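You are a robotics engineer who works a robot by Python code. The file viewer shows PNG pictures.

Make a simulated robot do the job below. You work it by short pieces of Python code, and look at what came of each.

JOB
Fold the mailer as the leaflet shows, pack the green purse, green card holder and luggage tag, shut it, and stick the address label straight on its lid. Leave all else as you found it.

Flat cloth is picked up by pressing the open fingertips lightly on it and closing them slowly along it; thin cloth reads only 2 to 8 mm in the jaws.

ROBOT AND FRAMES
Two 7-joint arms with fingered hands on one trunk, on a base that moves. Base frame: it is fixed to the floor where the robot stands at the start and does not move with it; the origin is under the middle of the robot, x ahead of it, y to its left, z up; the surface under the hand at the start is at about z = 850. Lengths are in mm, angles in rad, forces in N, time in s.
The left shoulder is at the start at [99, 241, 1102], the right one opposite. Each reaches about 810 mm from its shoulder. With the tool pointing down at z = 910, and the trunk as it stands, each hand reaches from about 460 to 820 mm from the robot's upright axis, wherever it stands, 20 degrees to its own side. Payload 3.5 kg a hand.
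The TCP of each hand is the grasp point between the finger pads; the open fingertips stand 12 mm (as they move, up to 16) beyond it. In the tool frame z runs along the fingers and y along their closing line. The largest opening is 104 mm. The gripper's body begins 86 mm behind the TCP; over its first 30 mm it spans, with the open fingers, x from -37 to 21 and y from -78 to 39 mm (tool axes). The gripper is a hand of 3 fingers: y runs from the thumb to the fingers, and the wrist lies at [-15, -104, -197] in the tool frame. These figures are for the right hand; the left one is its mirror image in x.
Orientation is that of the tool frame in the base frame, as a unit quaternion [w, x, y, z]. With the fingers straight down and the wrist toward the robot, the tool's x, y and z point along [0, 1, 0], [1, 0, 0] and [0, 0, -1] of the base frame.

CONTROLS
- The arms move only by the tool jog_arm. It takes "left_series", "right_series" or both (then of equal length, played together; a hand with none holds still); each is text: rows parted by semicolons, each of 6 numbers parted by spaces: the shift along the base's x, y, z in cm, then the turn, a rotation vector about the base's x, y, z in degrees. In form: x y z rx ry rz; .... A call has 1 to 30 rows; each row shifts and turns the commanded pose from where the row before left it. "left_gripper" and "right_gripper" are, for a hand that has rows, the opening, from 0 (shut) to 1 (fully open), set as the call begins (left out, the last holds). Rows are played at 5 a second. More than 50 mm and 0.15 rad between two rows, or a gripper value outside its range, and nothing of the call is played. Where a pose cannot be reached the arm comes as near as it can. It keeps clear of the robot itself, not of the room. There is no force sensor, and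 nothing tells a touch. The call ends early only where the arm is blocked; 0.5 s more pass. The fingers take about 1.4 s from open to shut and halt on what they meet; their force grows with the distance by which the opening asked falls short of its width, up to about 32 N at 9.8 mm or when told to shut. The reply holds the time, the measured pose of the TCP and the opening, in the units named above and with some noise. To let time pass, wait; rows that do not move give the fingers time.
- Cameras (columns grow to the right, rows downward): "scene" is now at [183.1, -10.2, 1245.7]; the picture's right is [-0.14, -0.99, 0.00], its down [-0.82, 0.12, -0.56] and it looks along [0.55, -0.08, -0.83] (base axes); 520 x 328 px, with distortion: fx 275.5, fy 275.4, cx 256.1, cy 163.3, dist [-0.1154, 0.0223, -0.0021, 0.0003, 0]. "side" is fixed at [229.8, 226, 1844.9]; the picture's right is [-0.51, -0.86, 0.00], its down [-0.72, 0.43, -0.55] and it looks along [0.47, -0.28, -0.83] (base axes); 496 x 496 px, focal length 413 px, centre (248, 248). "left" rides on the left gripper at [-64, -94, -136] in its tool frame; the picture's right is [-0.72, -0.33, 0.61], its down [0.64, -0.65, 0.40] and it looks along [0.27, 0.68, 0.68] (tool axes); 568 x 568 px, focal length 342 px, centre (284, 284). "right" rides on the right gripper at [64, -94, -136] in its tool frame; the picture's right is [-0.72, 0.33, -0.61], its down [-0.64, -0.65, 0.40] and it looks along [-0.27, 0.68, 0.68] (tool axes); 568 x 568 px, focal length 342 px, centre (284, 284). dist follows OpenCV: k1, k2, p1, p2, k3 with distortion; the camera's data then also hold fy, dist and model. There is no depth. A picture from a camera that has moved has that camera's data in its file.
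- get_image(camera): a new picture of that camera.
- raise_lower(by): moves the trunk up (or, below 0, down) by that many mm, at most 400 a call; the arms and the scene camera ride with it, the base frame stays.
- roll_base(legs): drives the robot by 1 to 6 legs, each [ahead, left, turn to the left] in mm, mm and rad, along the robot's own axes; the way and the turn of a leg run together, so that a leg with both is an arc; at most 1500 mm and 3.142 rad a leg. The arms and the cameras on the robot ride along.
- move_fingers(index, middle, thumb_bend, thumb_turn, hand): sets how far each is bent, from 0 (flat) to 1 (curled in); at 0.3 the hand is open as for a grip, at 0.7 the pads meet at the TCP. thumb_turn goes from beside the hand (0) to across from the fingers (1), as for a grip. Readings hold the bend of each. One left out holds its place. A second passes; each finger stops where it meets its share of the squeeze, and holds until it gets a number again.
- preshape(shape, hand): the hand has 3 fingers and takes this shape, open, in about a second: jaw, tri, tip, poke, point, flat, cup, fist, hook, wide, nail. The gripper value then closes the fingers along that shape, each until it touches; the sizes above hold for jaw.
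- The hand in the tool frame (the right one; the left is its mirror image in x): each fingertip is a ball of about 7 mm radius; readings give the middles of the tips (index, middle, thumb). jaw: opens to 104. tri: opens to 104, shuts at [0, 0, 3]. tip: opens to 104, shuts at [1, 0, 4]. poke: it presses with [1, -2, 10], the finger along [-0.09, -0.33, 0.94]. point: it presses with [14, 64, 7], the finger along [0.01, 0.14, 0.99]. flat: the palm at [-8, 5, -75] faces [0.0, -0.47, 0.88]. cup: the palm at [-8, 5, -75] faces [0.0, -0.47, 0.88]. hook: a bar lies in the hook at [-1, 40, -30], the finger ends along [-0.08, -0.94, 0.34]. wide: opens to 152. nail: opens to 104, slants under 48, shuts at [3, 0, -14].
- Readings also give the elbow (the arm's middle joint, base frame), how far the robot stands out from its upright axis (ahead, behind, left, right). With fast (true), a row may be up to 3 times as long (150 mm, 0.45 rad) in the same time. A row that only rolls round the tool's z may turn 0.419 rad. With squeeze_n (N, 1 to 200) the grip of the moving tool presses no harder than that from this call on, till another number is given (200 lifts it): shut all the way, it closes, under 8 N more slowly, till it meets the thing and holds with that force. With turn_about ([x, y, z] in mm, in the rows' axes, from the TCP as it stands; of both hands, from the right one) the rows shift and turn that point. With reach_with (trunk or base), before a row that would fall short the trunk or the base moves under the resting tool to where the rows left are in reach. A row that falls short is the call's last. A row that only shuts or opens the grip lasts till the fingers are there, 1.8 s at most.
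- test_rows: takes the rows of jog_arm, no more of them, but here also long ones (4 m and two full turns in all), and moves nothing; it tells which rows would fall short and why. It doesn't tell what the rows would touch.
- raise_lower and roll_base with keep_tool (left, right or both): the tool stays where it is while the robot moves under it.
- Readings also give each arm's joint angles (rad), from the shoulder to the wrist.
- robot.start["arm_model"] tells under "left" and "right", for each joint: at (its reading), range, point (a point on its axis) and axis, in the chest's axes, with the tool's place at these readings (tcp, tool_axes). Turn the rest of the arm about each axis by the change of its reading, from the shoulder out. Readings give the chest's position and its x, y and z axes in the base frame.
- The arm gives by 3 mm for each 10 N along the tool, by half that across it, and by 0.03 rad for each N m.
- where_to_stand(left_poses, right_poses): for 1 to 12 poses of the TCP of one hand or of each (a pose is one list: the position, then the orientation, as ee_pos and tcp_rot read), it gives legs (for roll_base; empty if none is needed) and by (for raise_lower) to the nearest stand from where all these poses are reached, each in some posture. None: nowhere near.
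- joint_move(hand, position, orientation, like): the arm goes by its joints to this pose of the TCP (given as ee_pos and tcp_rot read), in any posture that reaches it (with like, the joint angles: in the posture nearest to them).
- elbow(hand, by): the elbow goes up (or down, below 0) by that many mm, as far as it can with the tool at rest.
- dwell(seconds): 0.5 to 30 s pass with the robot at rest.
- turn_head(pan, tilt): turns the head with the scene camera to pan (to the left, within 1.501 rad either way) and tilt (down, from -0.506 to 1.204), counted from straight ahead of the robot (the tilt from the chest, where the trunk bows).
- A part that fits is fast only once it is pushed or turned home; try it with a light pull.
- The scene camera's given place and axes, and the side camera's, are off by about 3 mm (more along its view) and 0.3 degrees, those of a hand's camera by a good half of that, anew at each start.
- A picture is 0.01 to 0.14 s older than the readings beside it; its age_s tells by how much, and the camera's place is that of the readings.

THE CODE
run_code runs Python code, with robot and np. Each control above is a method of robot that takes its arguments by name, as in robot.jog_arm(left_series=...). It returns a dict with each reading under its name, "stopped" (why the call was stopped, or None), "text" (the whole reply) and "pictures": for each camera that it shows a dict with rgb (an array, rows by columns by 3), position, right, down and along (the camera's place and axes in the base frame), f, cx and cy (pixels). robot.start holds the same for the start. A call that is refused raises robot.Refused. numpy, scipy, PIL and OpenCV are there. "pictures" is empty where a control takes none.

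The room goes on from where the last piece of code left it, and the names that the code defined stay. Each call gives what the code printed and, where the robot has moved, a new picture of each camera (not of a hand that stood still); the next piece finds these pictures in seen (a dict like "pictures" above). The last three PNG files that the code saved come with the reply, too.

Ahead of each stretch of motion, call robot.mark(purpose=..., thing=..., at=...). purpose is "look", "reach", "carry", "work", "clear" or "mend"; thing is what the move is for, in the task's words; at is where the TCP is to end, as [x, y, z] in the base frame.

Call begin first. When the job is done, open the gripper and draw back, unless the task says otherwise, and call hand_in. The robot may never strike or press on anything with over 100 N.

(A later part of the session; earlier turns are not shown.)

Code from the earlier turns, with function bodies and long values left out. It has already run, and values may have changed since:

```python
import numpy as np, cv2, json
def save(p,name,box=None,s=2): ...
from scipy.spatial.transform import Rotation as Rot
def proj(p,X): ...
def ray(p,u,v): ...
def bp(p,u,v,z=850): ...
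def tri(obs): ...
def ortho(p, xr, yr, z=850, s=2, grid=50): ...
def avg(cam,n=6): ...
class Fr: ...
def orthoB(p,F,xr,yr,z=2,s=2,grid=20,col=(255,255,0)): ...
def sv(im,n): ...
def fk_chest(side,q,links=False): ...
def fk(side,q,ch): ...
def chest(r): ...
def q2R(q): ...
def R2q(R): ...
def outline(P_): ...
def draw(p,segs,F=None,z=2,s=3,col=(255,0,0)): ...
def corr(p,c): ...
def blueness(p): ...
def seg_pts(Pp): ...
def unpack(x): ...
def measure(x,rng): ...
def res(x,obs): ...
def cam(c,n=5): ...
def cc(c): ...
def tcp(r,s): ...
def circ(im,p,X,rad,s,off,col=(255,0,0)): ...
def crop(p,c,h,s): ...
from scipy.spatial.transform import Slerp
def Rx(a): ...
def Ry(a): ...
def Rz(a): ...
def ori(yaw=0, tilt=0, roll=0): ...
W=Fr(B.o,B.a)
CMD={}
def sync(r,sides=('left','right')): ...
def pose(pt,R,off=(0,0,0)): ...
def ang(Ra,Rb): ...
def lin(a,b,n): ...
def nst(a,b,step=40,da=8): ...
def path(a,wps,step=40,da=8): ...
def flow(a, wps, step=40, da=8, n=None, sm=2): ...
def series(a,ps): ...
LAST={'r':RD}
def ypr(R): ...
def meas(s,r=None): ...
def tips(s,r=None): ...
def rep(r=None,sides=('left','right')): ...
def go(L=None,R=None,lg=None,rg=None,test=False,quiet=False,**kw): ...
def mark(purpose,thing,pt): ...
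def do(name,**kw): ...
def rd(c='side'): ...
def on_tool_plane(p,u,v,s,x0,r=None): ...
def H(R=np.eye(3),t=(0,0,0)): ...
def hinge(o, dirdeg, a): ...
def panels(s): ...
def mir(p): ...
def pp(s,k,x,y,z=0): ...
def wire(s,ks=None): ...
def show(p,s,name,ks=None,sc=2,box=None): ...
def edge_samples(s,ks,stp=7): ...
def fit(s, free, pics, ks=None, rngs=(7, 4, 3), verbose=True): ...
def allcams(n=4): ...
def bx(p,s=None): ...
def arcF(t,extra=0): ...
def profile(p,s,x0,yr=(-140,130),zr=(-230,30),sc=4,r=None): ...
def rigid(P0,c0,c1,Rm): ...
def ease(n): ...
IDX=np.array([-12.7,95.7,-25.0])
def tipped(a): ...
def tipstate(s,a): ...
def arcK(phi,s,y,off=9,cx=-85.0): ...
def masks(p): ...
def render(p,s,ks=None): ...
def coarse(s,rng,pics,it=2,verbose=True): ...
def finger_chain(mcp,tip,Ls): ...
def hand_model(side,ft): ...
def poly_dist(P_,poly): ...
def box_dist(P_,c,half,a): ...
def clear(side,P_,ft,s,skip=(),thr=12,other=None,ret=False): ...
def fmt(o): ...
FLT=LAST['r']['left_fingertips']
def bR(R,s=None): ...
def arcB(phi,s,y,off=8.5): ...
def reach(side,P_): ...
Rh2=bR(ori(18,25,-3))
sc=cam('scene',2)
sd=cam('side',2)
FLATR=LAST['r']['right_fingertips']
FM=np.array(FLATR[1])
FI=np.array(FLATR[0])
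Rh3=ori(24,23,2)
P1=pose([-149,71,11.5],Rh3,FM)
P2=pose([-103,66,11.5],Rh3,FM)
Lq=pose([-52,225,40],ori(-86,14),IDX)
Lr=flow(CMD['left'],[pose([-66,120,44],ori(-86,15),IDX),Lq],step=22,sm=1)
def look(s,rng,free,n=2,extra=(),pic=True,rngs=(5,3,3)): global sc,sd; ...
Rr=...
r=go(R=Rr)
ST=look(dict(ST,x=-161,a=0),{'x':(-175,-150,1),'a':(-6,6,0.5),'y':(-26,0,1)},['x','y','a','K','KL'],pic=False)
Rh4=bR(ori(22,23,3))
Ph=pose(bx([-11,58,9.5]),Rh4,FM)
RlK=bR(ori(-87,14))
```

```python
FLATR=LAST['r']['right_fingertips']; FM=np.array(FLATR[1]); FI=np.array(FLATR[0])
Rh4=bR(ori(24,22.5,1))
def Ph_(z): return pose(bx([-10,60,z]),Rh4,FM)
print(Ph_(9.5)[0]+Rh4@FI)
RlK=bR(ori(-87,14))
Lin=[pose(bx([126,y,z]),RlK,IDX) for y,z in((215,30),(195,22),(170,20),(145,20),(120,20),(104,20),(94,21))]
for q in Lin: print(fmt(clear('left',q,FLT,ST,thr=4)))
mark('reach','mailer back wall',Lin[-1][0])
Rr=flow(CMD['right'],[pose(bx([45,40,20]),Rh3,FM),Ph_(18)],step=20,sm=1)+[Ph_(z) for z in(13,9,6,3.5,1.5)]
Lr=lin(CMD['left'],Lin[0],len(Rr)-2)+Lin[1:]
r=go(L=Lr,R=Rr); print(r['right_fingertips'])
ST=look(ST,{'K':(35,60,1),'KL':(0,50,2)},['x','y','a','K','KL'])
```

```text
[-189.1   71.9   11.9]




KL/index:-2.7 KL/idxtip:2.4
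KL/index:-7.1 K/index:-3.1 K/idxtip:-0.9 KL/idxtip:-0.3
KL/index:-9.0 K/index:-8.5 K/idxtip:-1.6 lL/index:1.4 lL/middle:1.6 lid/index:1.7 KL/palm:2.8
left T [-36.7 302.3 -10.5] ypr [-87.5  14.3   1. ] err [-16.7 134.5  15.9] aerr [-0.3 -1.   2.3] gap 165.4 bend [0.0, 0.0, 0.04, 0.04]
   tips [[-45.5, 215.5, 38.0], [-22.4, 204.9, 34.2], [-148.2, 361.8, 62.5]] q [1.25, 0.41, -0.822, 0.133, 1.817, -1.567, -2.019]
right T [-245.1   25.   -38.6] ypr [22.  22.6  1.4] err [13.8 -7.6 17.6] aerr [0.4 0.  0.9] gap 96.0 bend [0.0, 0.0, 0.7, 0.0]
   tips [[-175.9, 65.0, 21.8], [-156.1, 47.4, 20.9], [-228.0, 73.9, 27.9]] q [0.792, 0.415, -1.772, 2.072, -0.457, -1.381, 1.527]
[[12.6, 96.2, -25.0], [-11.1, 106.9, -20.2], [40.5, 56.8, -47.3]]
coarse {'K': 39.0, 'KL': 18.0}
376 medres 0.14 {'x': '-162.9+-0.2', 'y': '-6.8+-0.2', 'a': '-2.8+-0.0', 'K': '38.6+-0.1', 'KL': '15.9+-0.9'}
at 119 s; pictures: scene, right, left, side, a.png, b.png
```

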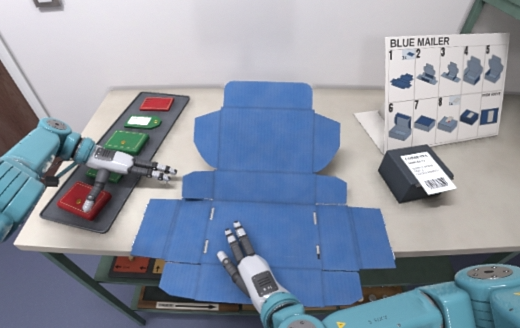

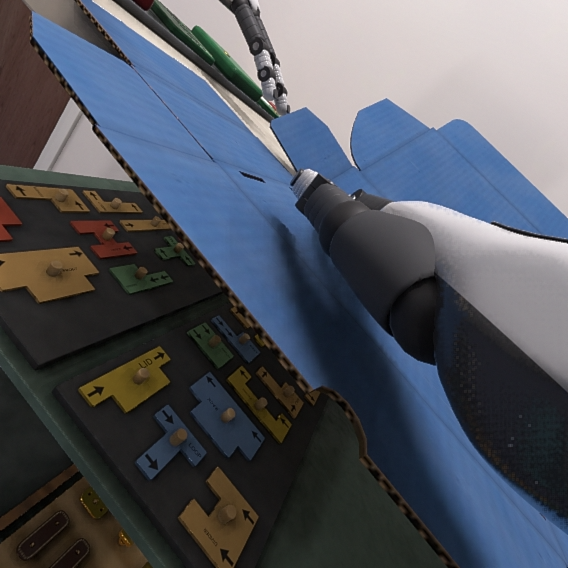

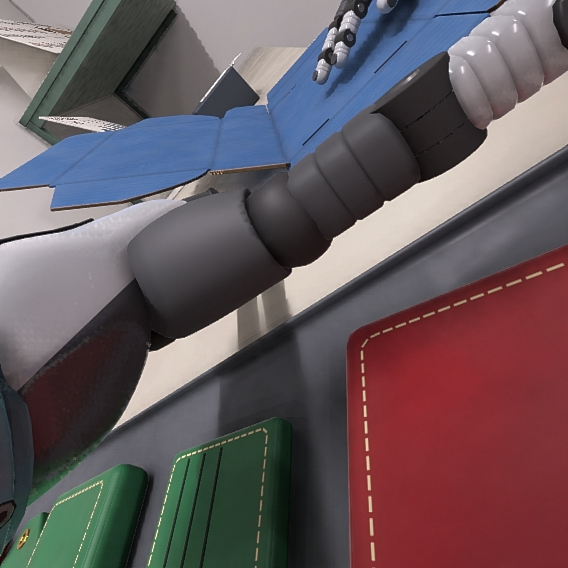

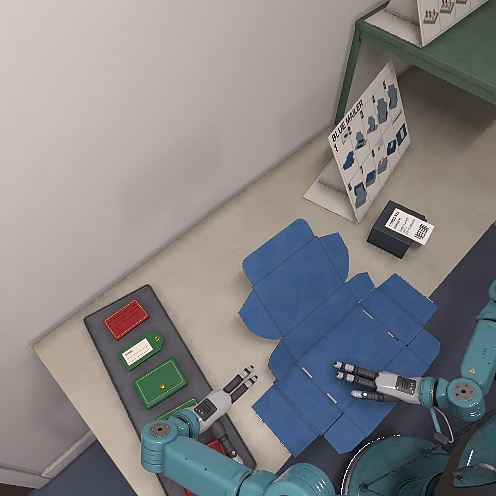

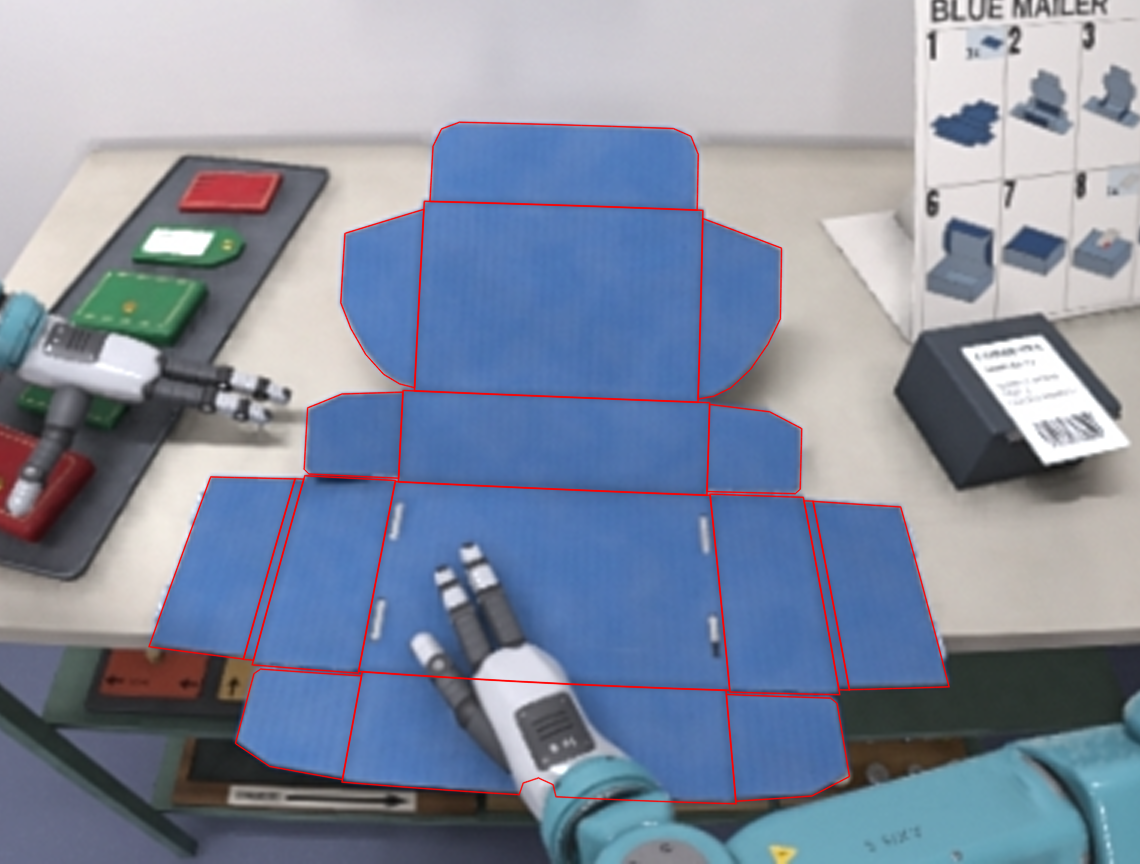

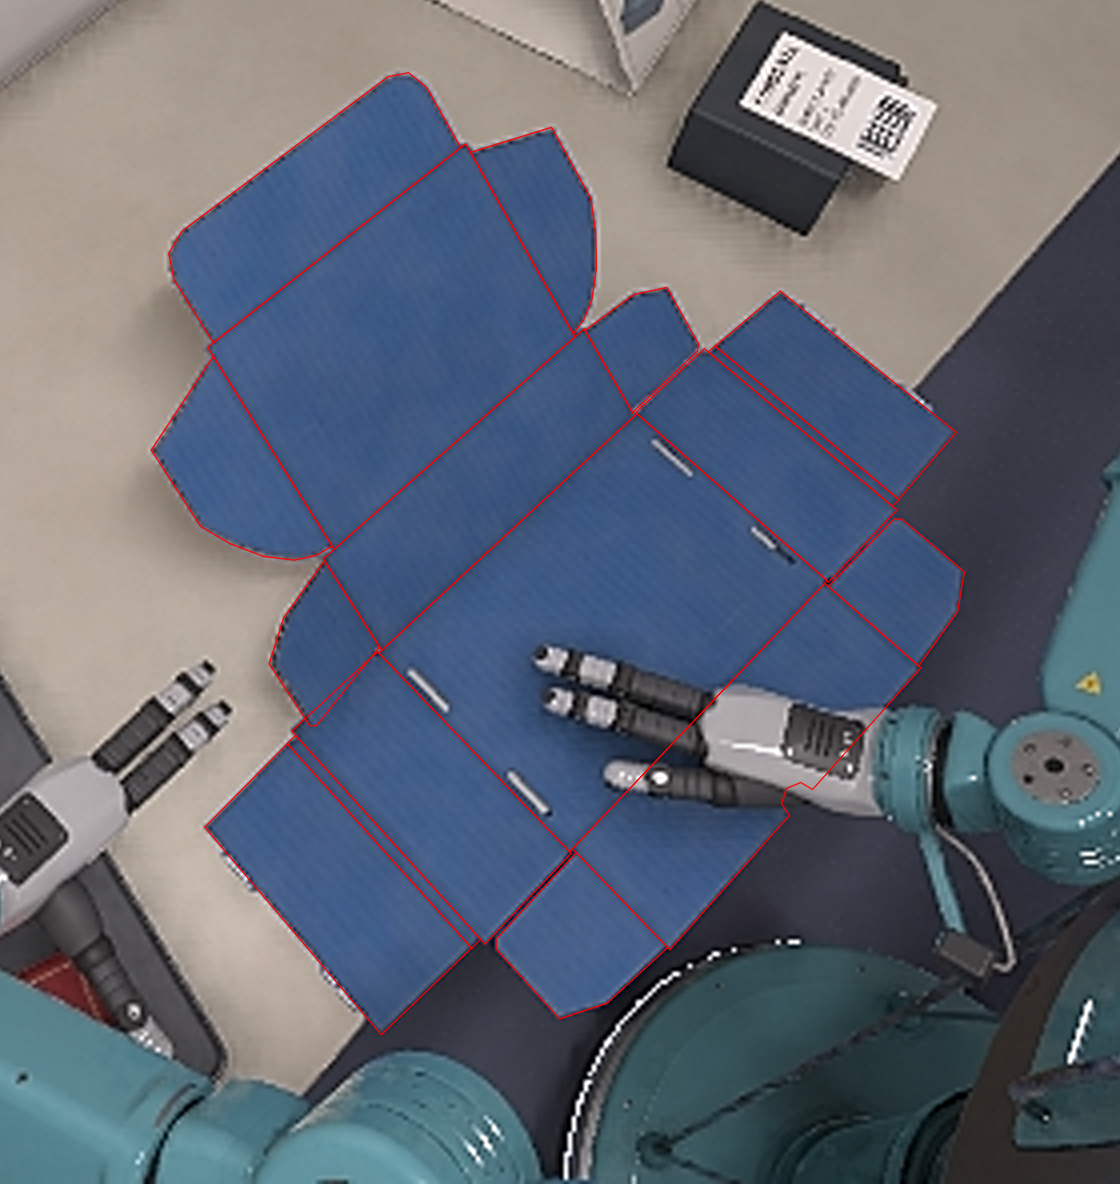

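```python
print(r['text'][:400]); print([k for k in r.keys()])
sync(r)
RlK=bR(ori(-81,14))
Lin=[pose(bx([x,y,z]),RlK,IDX) for x,y,z in((114,200,26),(117,175,20),(120,150,19),(122,125,19),(123,106,20),(123,94,21))]
for q in Lin: print(fmt(clear('left',q,FLT,ST,thr=4)))
print(reach('left',Lin))
print(W.l(r['chest position']))
```

```text
clock: 119.2
left_ee_pos: [443.1, 160.4, 839.5]
left_tcp_rot: [0.122, 0.982, 0.139, 0.026]
left_finger_gap: 165.4
left_shape: fingers
left_bend: [0.0, 0.0, 0.04, 0.04]
left_fingertips: [[-11.7, 95.7, -25.9], [10.9, 105.9, -18.9], [-107.6, -43.7, -88.4]]
left_joint angles: [1.25, 0.41, -0.822, 0.133, 1.817, -1.567, -2.019]
left_elbow: [205.9, 149.0, 1109.8]
left hand out of reach, approached as far
['stopped', 'text', 'clock', 'left_ee_pos', 'left_tcp_rot', 'left_finger_gap', 'left_shape', 'left_bend', 'left_fingertips', 'left_joint angles', 'left_elbow', 'left hand out of reach, approached as far as the arm can', 'right_ee_pos', 'right_tcp_rot', 'right_finger_gap', 'right_shape', 'right_bend', 'right_fingertips', 'right_joint angles', 'right_elbow', "left joints allow a turn about the tool's z of", "right joints allow a turn about the tool's z of", 'trunk travel left (down, up)', 'robot x, y, heading', 'stands out', 'chest position', 'chest axes', 'head pan, tilt', 'pictures']


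KL/index:0.7
KL/index:-5.5 KL/idxtip:1.4
KL/index:-8.6 K/index:-3.5 K/idxtip:-3.5 KL/idxtip:-3.4 KL/palm:-0.1
K/index:-8.4 KL/index:-6.1 K/idxtip:-4.3 KL/palm:-1.9 lL/middle:1.8
every row is in reach
[-553.7    4.4  366.5]
at 119 s; pictures: scene, side
```

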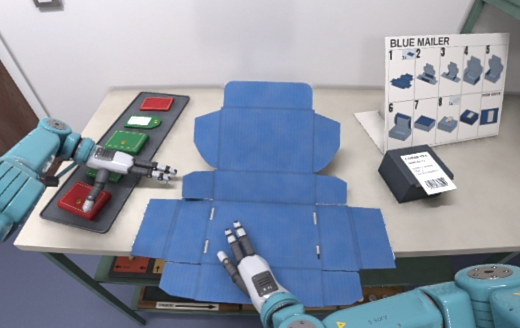

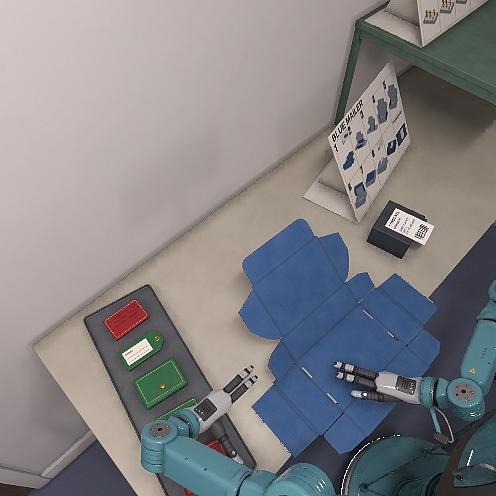

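```python
BASEKEYS=set(LAST['r'].keys())
def go(L=None,R=None,lg=None,rg=None,test=False,quiet=False,pre=True,**kw):
    n=max(len(L or []),len(R or []))
    if L is not None: L=list(L)+[L[-1] if L else CMD['left']]*(n-len(L))
    if R is not None: R=list(R)+[R[-1] if R else CMD['right']]*(n-len(R))
    for i in range(0,n,30):
        a={}; cur=dict(CMD)
        if L is not None: a['left_series']=series(cur['left'],L[i:i+30]); cur['left']=L[i:i+30][-1][:2]
        if R is not None: a['right_series']=series(cur['right'],R[i:i+30]); cur['right']=R[i:i+30][-1][:2]
        if test or pre:
            t=robot.test_rows(**a)['text']
            if test: print(t); return
            if 'every row is in reach' not in t: print(t); raise RuntimeError('not in reach; nothing moved')
        if lg is not None: a['left_gripper']=lg
        if rg is not None: a['right_gripper']=rg
        r=robot.jog_arm(**a,**kw); LAST['r']=r; CMD.update(cur)
        odd=[l for l in r['text'].split('\n') if not l.startswith(('clock','left_','right_','trunk','robot x','stands','chest','head'))]
        if r['stopped'] or any('short' in l or 'reach' in l or 'block' in l for l in odd):
            print('ODD',r['stopped'],odd); rep(r); raise RuntimeError('call ended early')
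        if odd: print(odd)
    if not quiet: rep(r,[s for s,v in(('left',L),('right',R)) if v is not None])
    return r
Rr=[pose(bx([0,57,19]),Rh4,FM)]+[Ph_(z) for z in(15,10,6.5,4,2,1)]
Lr=lin(CMD['left'],Lin[0],3)+path(Lin[0],Lin[1:],step=14)
mark('reach','mailer back wall',Lin[-1][0])
r=go(L=Lr,R=Rr); print(r['right_fingertips'])
ST=look(ST,{'K':(35,60,1),'KL':(0,50,2)},['x','y','a','K','KL'])
```

```text
["left joints allow a turn about the tool's z of: [0.175, -3.491]", "right joints allow a turn about the tool's z of: [0.175, -2.094]"]
left T [-32.4 169.4 -26.1] ypr [-83.8  13.9  -0.2] err [-0.3  0.7  0.3] aerr [ 0.   0.2 -0. ] gap 165.5 bend [0.01, 0.0, 0.04, 0.04]
   tips [[-34.3, 82.0, 20.3], [-10.9, 72.9, 17.7], [-145.9, 221.2, 49.6]] q [1.018, 0.447, -0.874, 0.827, 1.803, -1.218, -1.489]
right T [-255.    32.5  -53. ] ypr [20.8 23.8  1.1] err [3.9 0.1 3.7] aerr [ 0.5 -1.2 -0.4] gap 0.0 bend [0.0, 0.0, 0.7, 0.0]
   tips [[-184.9, 68.9, 7.5], [-166.8, 52.8, 8.5], [-238.2, 80.9, 14.0]] q [0.75, 0.375, -1.803, 2.023, -0.531, -1.408, 1.566]
[[10.3, 96.1, -23.5], [-11.1, 106.9, -20.2], [40.5, 56.8, -47.3]]
coarse {'K': 50.0, 'KL': 20.0}
339 medres 0.19 {'x': '-163.1+-0.2', 'y': '-6.7+-0.2', 'a': '-2.8+-0.1', 'K': '49.0+-0.1', 'KL': '21.7+-1.1'}
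at 122 s; pictures: scene, right, left, side, a.png, b.png
```

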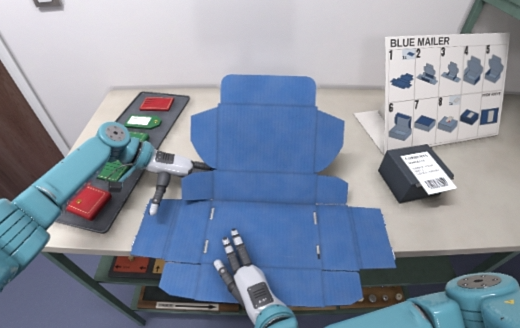

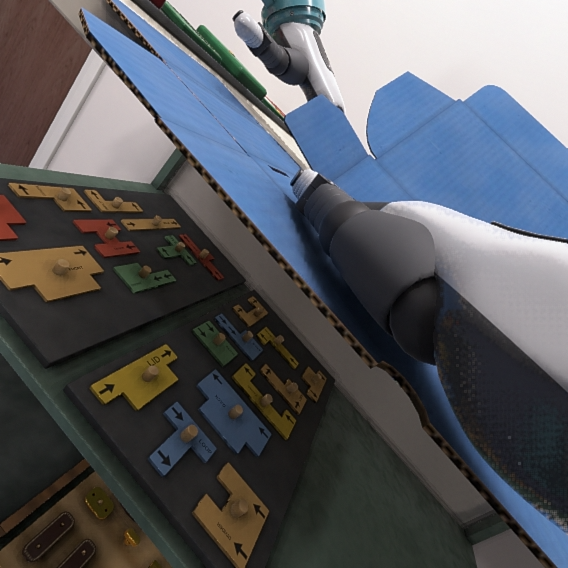

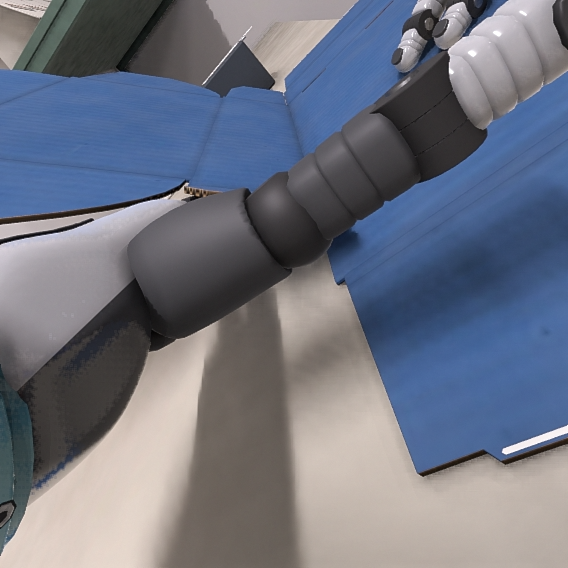

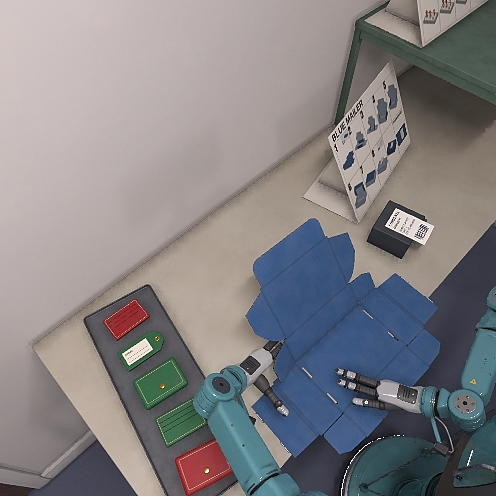

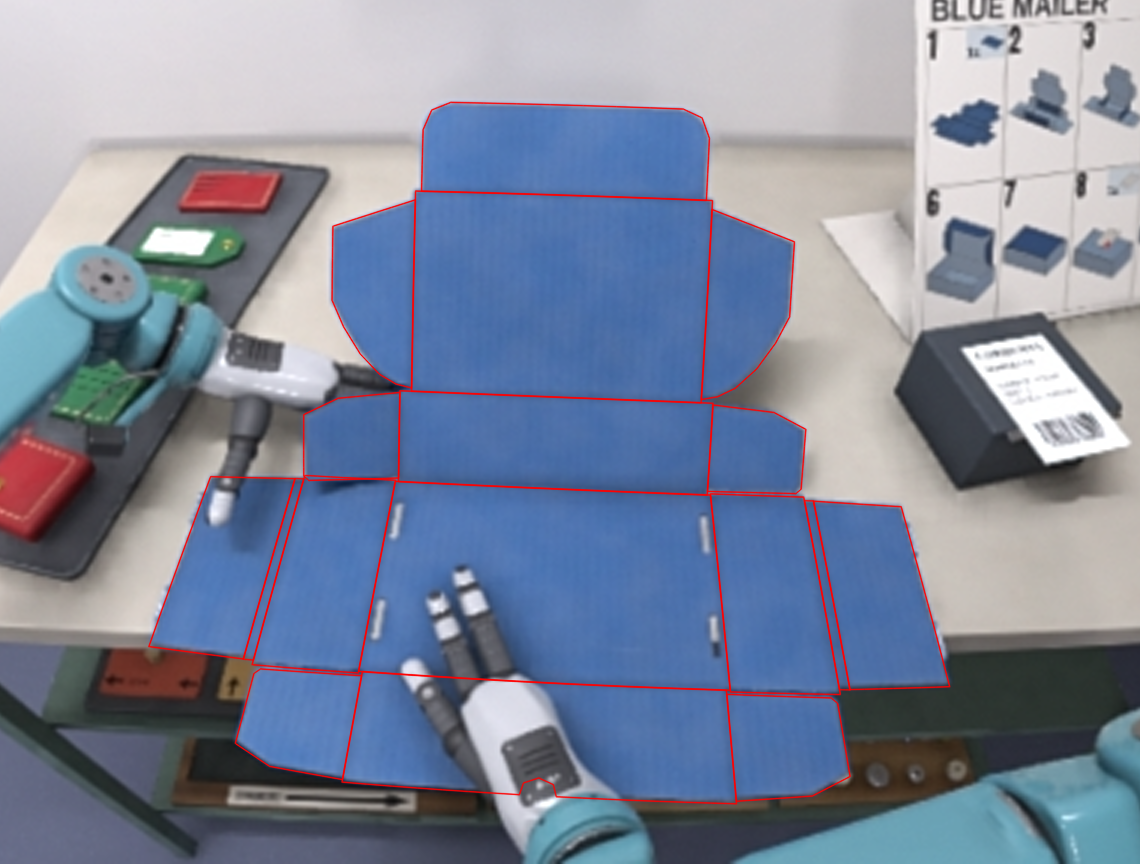

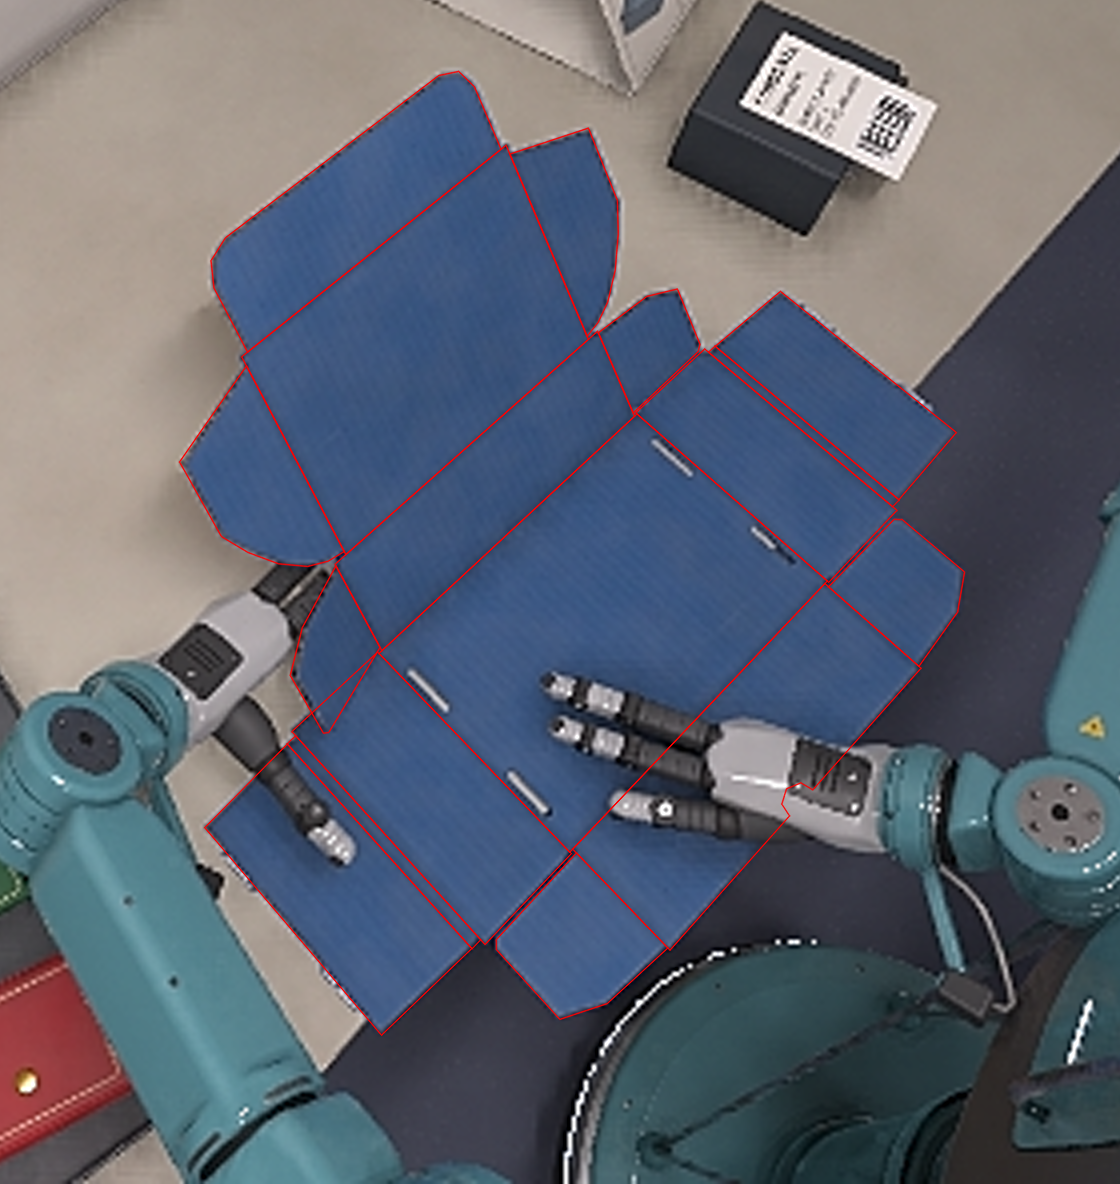

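```python
Lr=[CMD['left']]+[pose(arcB(f,s,94),RlK,IDX) for f,s in((39,53),(48,56),(58,58),(69,60),(80,60),(91,60),(102,60),(112,60),(121,60),(128,60))]
Rr=[Ph_(-1),Ph_(-3)]
mark('work','mailer back wall',Lr[-1][0])
r=go(L=Lr,R=Rr); print(r['left_fingertips'])
ST=look(dict(ST,K=120),{'K':(90,135,1),'KL':(0,50,2)},['x','y','a','K','KL'],n=1)
```

```text
["left joints allow a turn about the tool's z of: [2.094, -2.618]", "right joints allow a turn about the tool's z of: [0.175, -2.094]"]
left T [-105.3  173.3    9.1] ypr [-82.4  14.   -0.7] err [3.4 0.8 2.8] aerr [-0.1  0.7  1.5] gap 169.5 bend [0.0, 0.0, 0.04, 0.04]
   tips [[-97.0, 86.2, 56.4], [-80.9, 77.6, 53.0], [-219.5, 222.4, 85.5]] q [0.82, 0.737, -0.834, 1.452, 1.765, -1.101, -1.157]
right T [-257.7   32.5  -52.9] ypr [21.3 25.4  1.3] err [ 1.4 -0.1  7.8] aerr [ 1.3 -2.6  0.1] gap 95.9 bend [0.0, 0.0, 0.7, 0.0]
   tips [[-189.9, 70.2, 11.9], [-170.4, 53.1, 11.1], [-243.2, 80.5, 14.5]] q [0.74, 0.377, -1.815, 2.014, -0.579, -1.401, 1.581]
[[-3.9, 96.3, -24.7], [10.9, 105.9, -18.9], [-107.6, -43.7, -88.4]]
coarse {'K': 111.0, 'KL': 20.0}
273 medres 0.3 {'x': '-164.4+-0.2', 'y': '-6.1+-0.3', 'a': '-1.9+-0.1', 'K': '110.1+-0.1', 'KL': '19.1+-0.9'}
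at 125 s; pictures: scene, right, left, side, a.png, b.png
```

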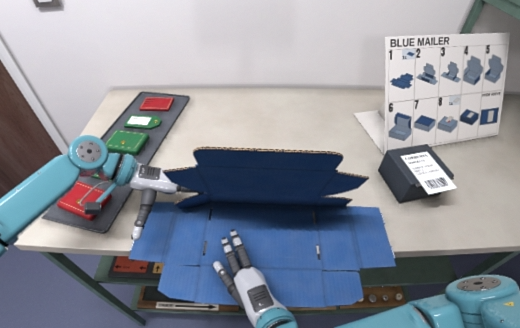

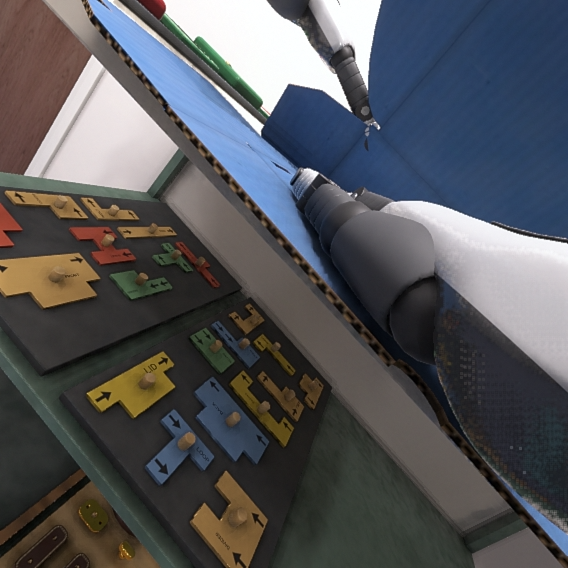

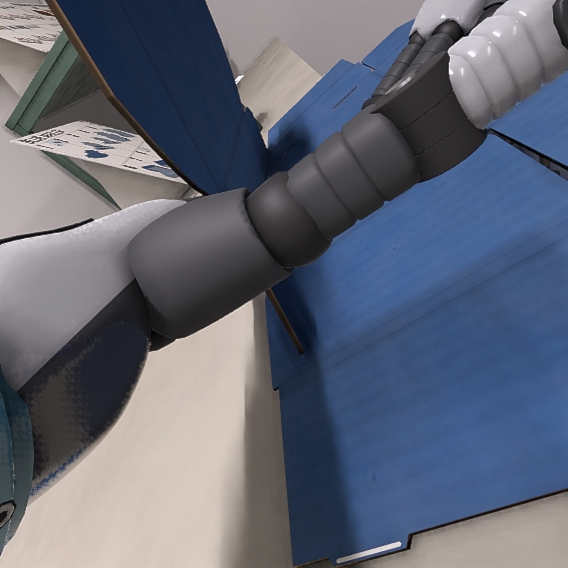

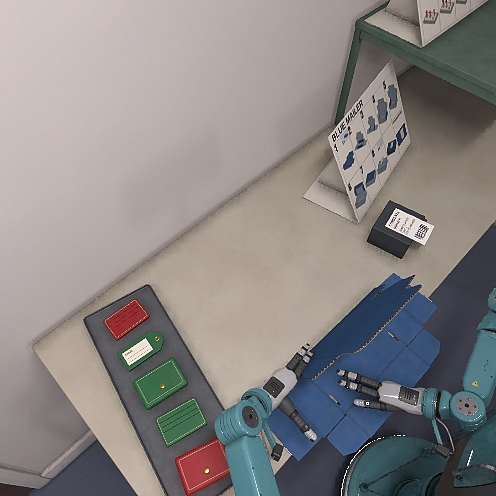

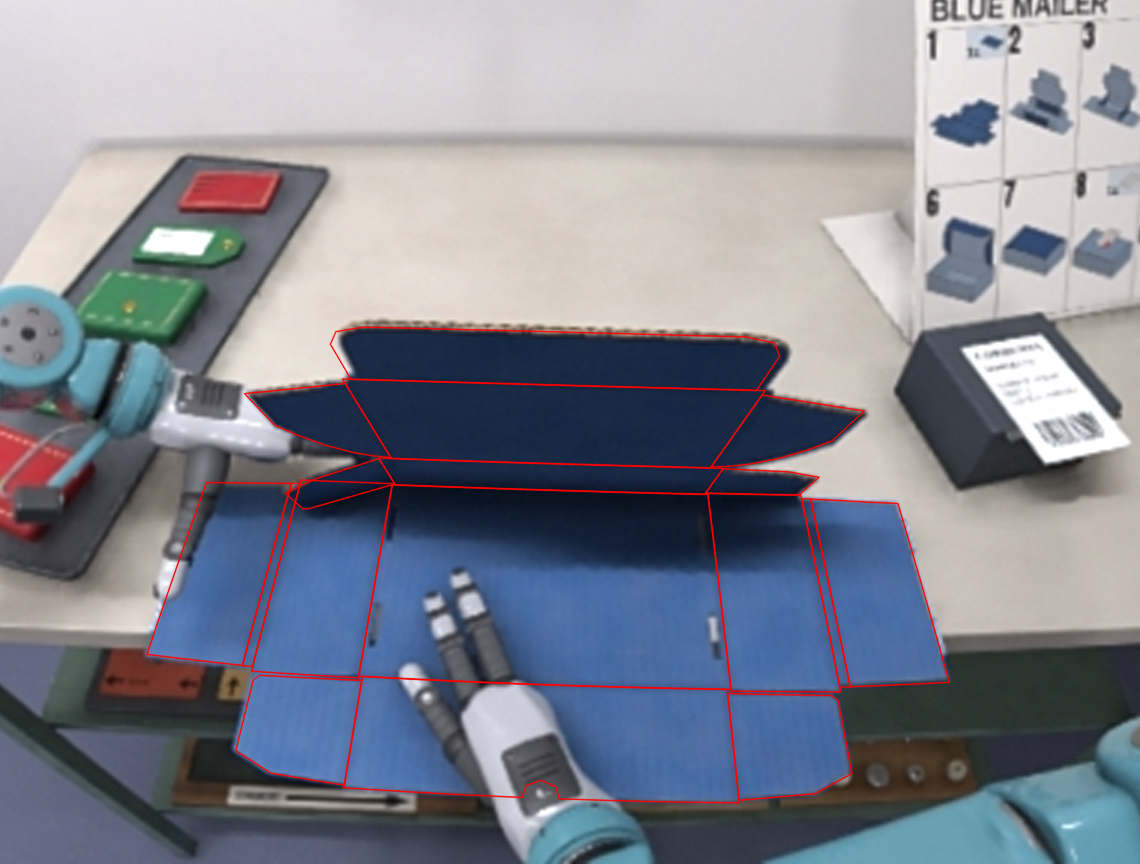

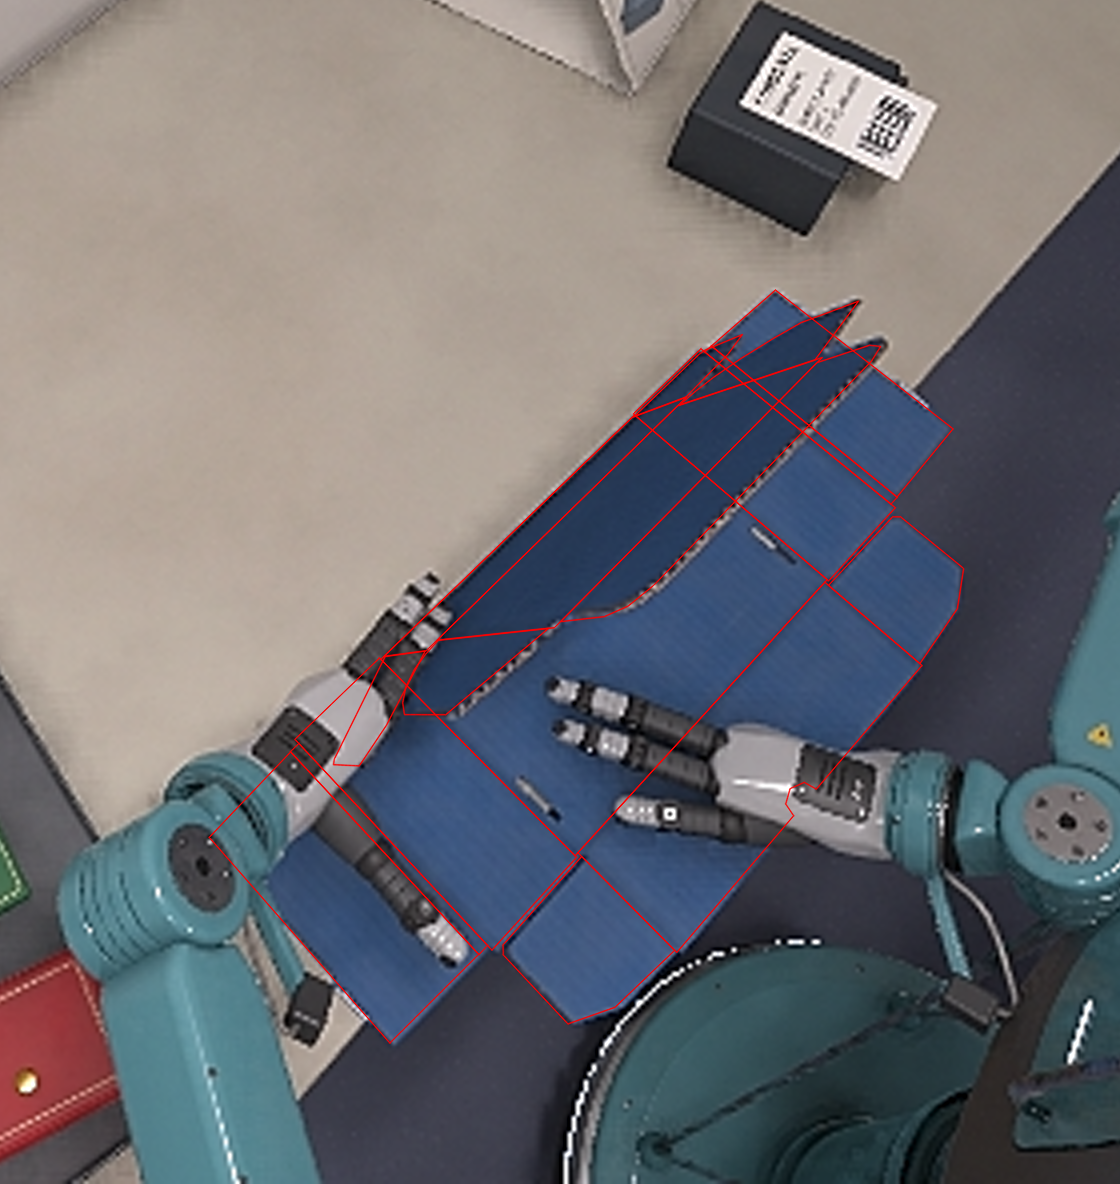

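```python
Lr=[pose(arcB(f,60,94),RlK,IDX) for f in(136,144,151,157,162)]
mark('work','mailer back wall',Lr[-1][0])
r=go(L=Lr); print(r['left_fingertips']); rep(r,['right'])
ST=look(dict(ST,K=150),{'K':(120,175,1),'KL':(0,30,2)},['x','y','a','K','lid'],n=1)
```

```text
["left joints allow a turn about the tool's z of: [2.269, -2.618]"]
left T [-133.   174.9  -13.7] ypr [-82.7  15.2  -0.4] err [2.7 0.1 5.9] aerr [-1.3  0.2  1.2] gap 170.6 bend [0.0, 0.0, 0.04, 0.04]
   tips [[-124.9, 87.2, 41.1], [-109.4, 79.9, 32.3], [-247.6, 226.1, 60.8]] q [0.717, 0.777, -0.817, 1.52, 1.775, -1.04, -1.197]
[[-3.6, 99.3, -29.7], [10.9, 105.9, -18.9], [-107.6, -43.7, -88.4]]
right T [-258.3   33.8  -54.3] ypr [21.4 25.1  1.1] err [0.8 1.3 6.4] aerr [ 1.  -2.4  0.2] gap 95.9 bend [0.01, 0.01, 0.32, 0.0]
   tips [[-190.6, 71.1, 6.4], [-172.9, 55.4, 6.1], [-244.0, 83.5, 13.2]] q [0.742, 0.375, -1.815, 2.012, -0.572, -1.401, 1.578]
coarse {'K': 138.0, 'KL': 20.0}
342 medres 0.16 {'x': '-166.9+-0.2', 'y': '-6.6+-0.3', 'a': '-0.7+-0.1', 'K': '124.8+-0.2', 'lid': '18.5+-0.5'}
at 126 s; pictures: scene, left, side, a.png, b.png
```

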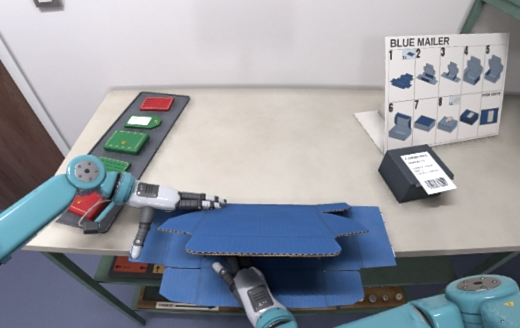

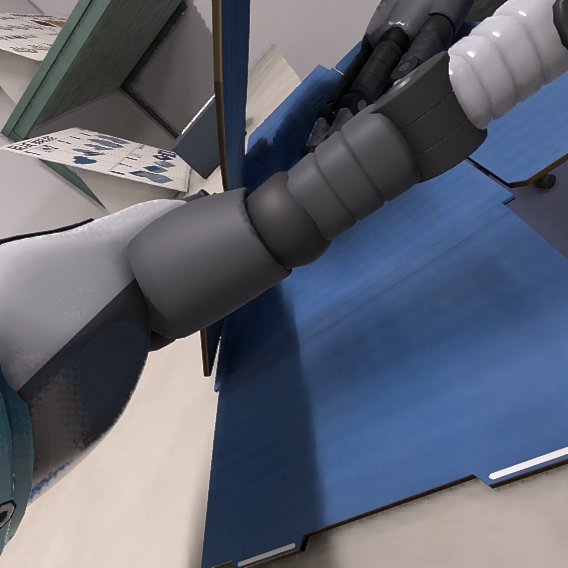

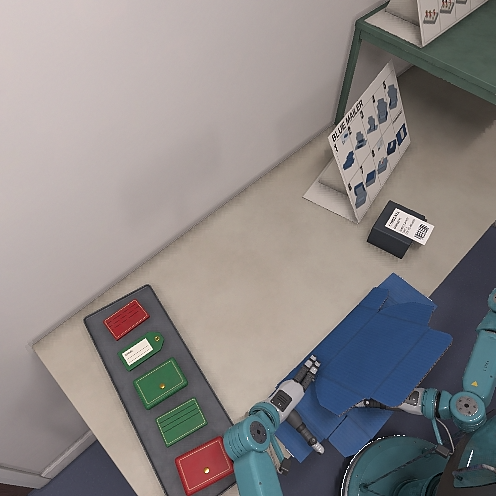

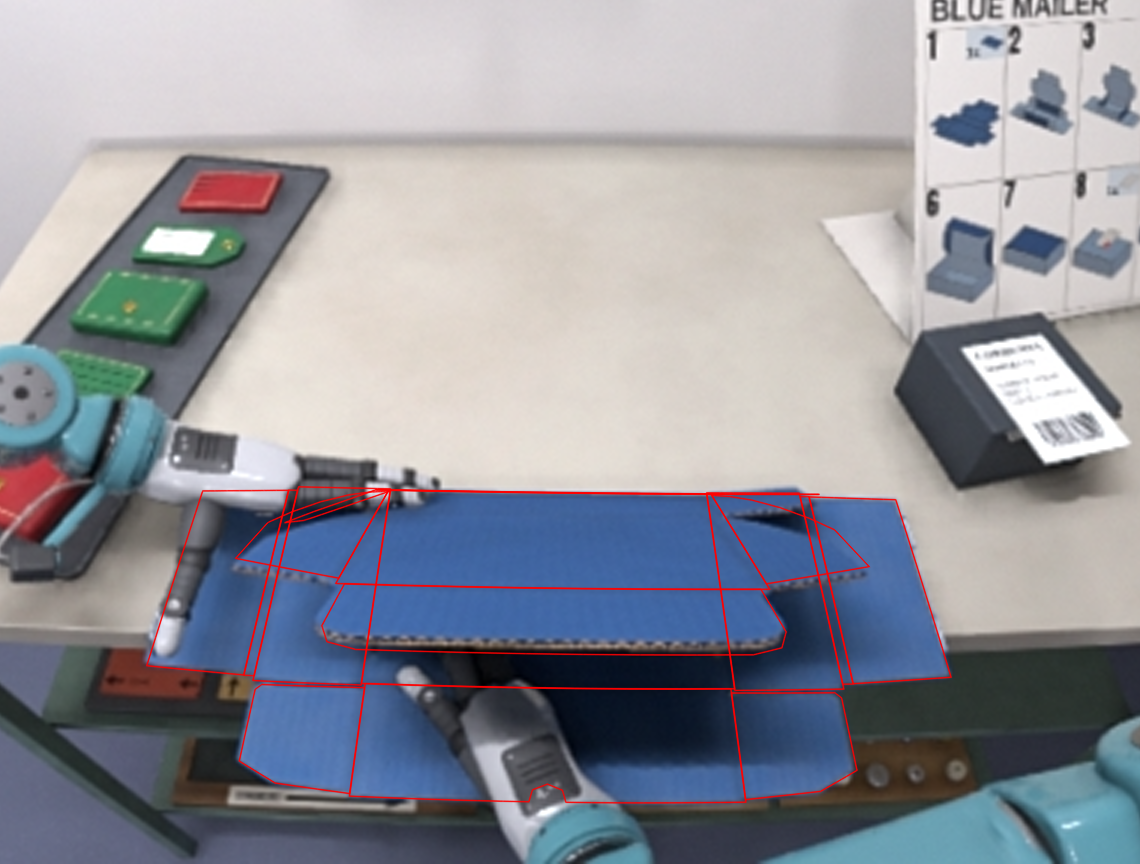

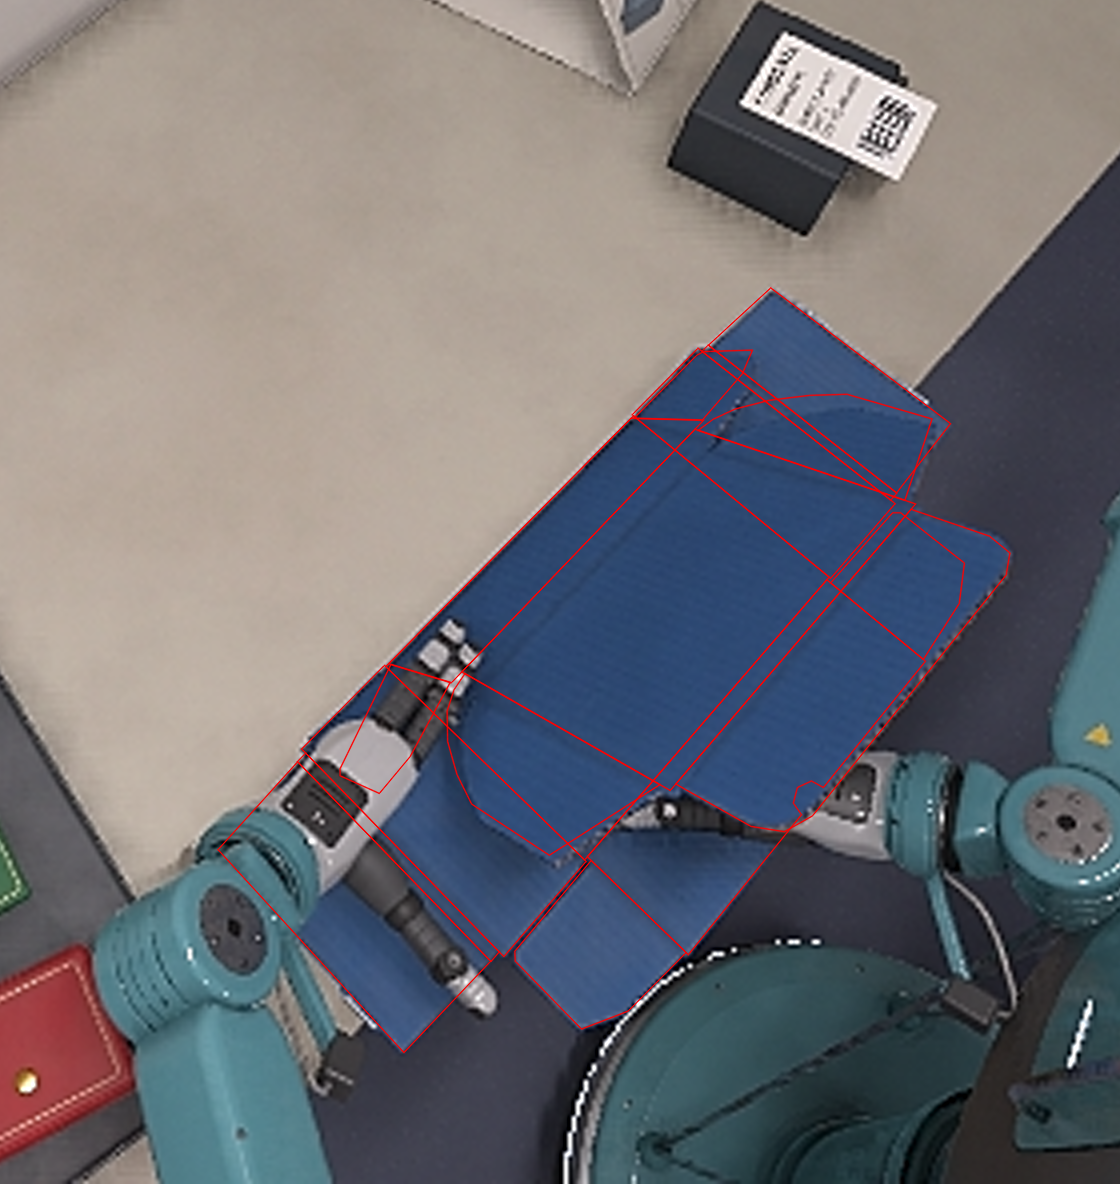

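```python
ST.update(K=139,lid=0,KL=3)
RlK2=Ry(-4)@bR(ori(-83,12))
pts=[(-140,87,22),(-143,87,15),(-146,87,9),(-148,87,4)]
sl=Slerp([0,1],Rot.from_matrix([RlK,RlK2]))
Lr=[pose(q,sl((i+1)/4).as_matrix(),IDX) for i,q in enumerate(pts)]
print(fmt(clear('left',pose([-146,87,16],RlK2,IDX),FLT,dict(ST,K=170,lid=-10,KL=0),thr=10)))
mark('work','mailer back wall',Lr[-1][0])
r=go(L=Lr); print(r['left_fingertips']); rep(r,['right'])
ST=look(dict(ST,K=160),{'K':(140,175,1)},['x','y','a','K'],n=1)
save(cam('right',1),'c.png',None,1.5)
```

```text
K/idxtip:-2.2 K/midtip:-1.0 base/midtip:4.7 K/middle:6.1 lid/idxtip:6.2 table/midtip:6.9 base/idxtip:7.7 K/index:7.7 table/idxtip:9.9
["left joints allow a turn about the tool's z of: [2.443, -2.967]"]
left T [-134.9  176.1  -21.5] ypr [-81.3  16.1   3. ] err [ 7.2 -0.2 18.5] aerr [-3.7  0.5  2.1] gap 172.8 bend [0.0, 0.0, 0.04, 0.04]
   tips [[-126.3, 87.2, 41.1], [-111.1, 81.5, 28.5], [-254.9, 225.0, 45.5]] q [0.66, 0.794, -0.801, 1.559, 1.758, -0.962, -1.239]
[[-1.6, 103.0, -35.7], [11.9, 106.9, -20.6], [-107.6, -43.7, -88.4]]
right T [-258.5   32.8  -55. ] ypr [21.3 25.   1. ] err [0.5 0.3 5.7] aerr [ 0.9 -2.3  0.1] gap 95.9 bend [0.0, 0.0, 0.7, 0.0]
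   tips [[-190.3, 70.9, 8.0], [-172.0, 52.9, 6.8], [-242.5, 80.4, 12.2]] q [0.742, 0.375, -1.815, 2.011, -0.565, -1.4, 1.576]
coarse {'K': 140.0}
261 medres 0.18 {'x': '-166.9+-0.2', 'y': '-6.6+-0.4', 'a': '-0.7+-0.1', 'K': '133.4+-0.7'}
at 128 s; pictures: scene, left, side, a.png, b.png, c.png
```

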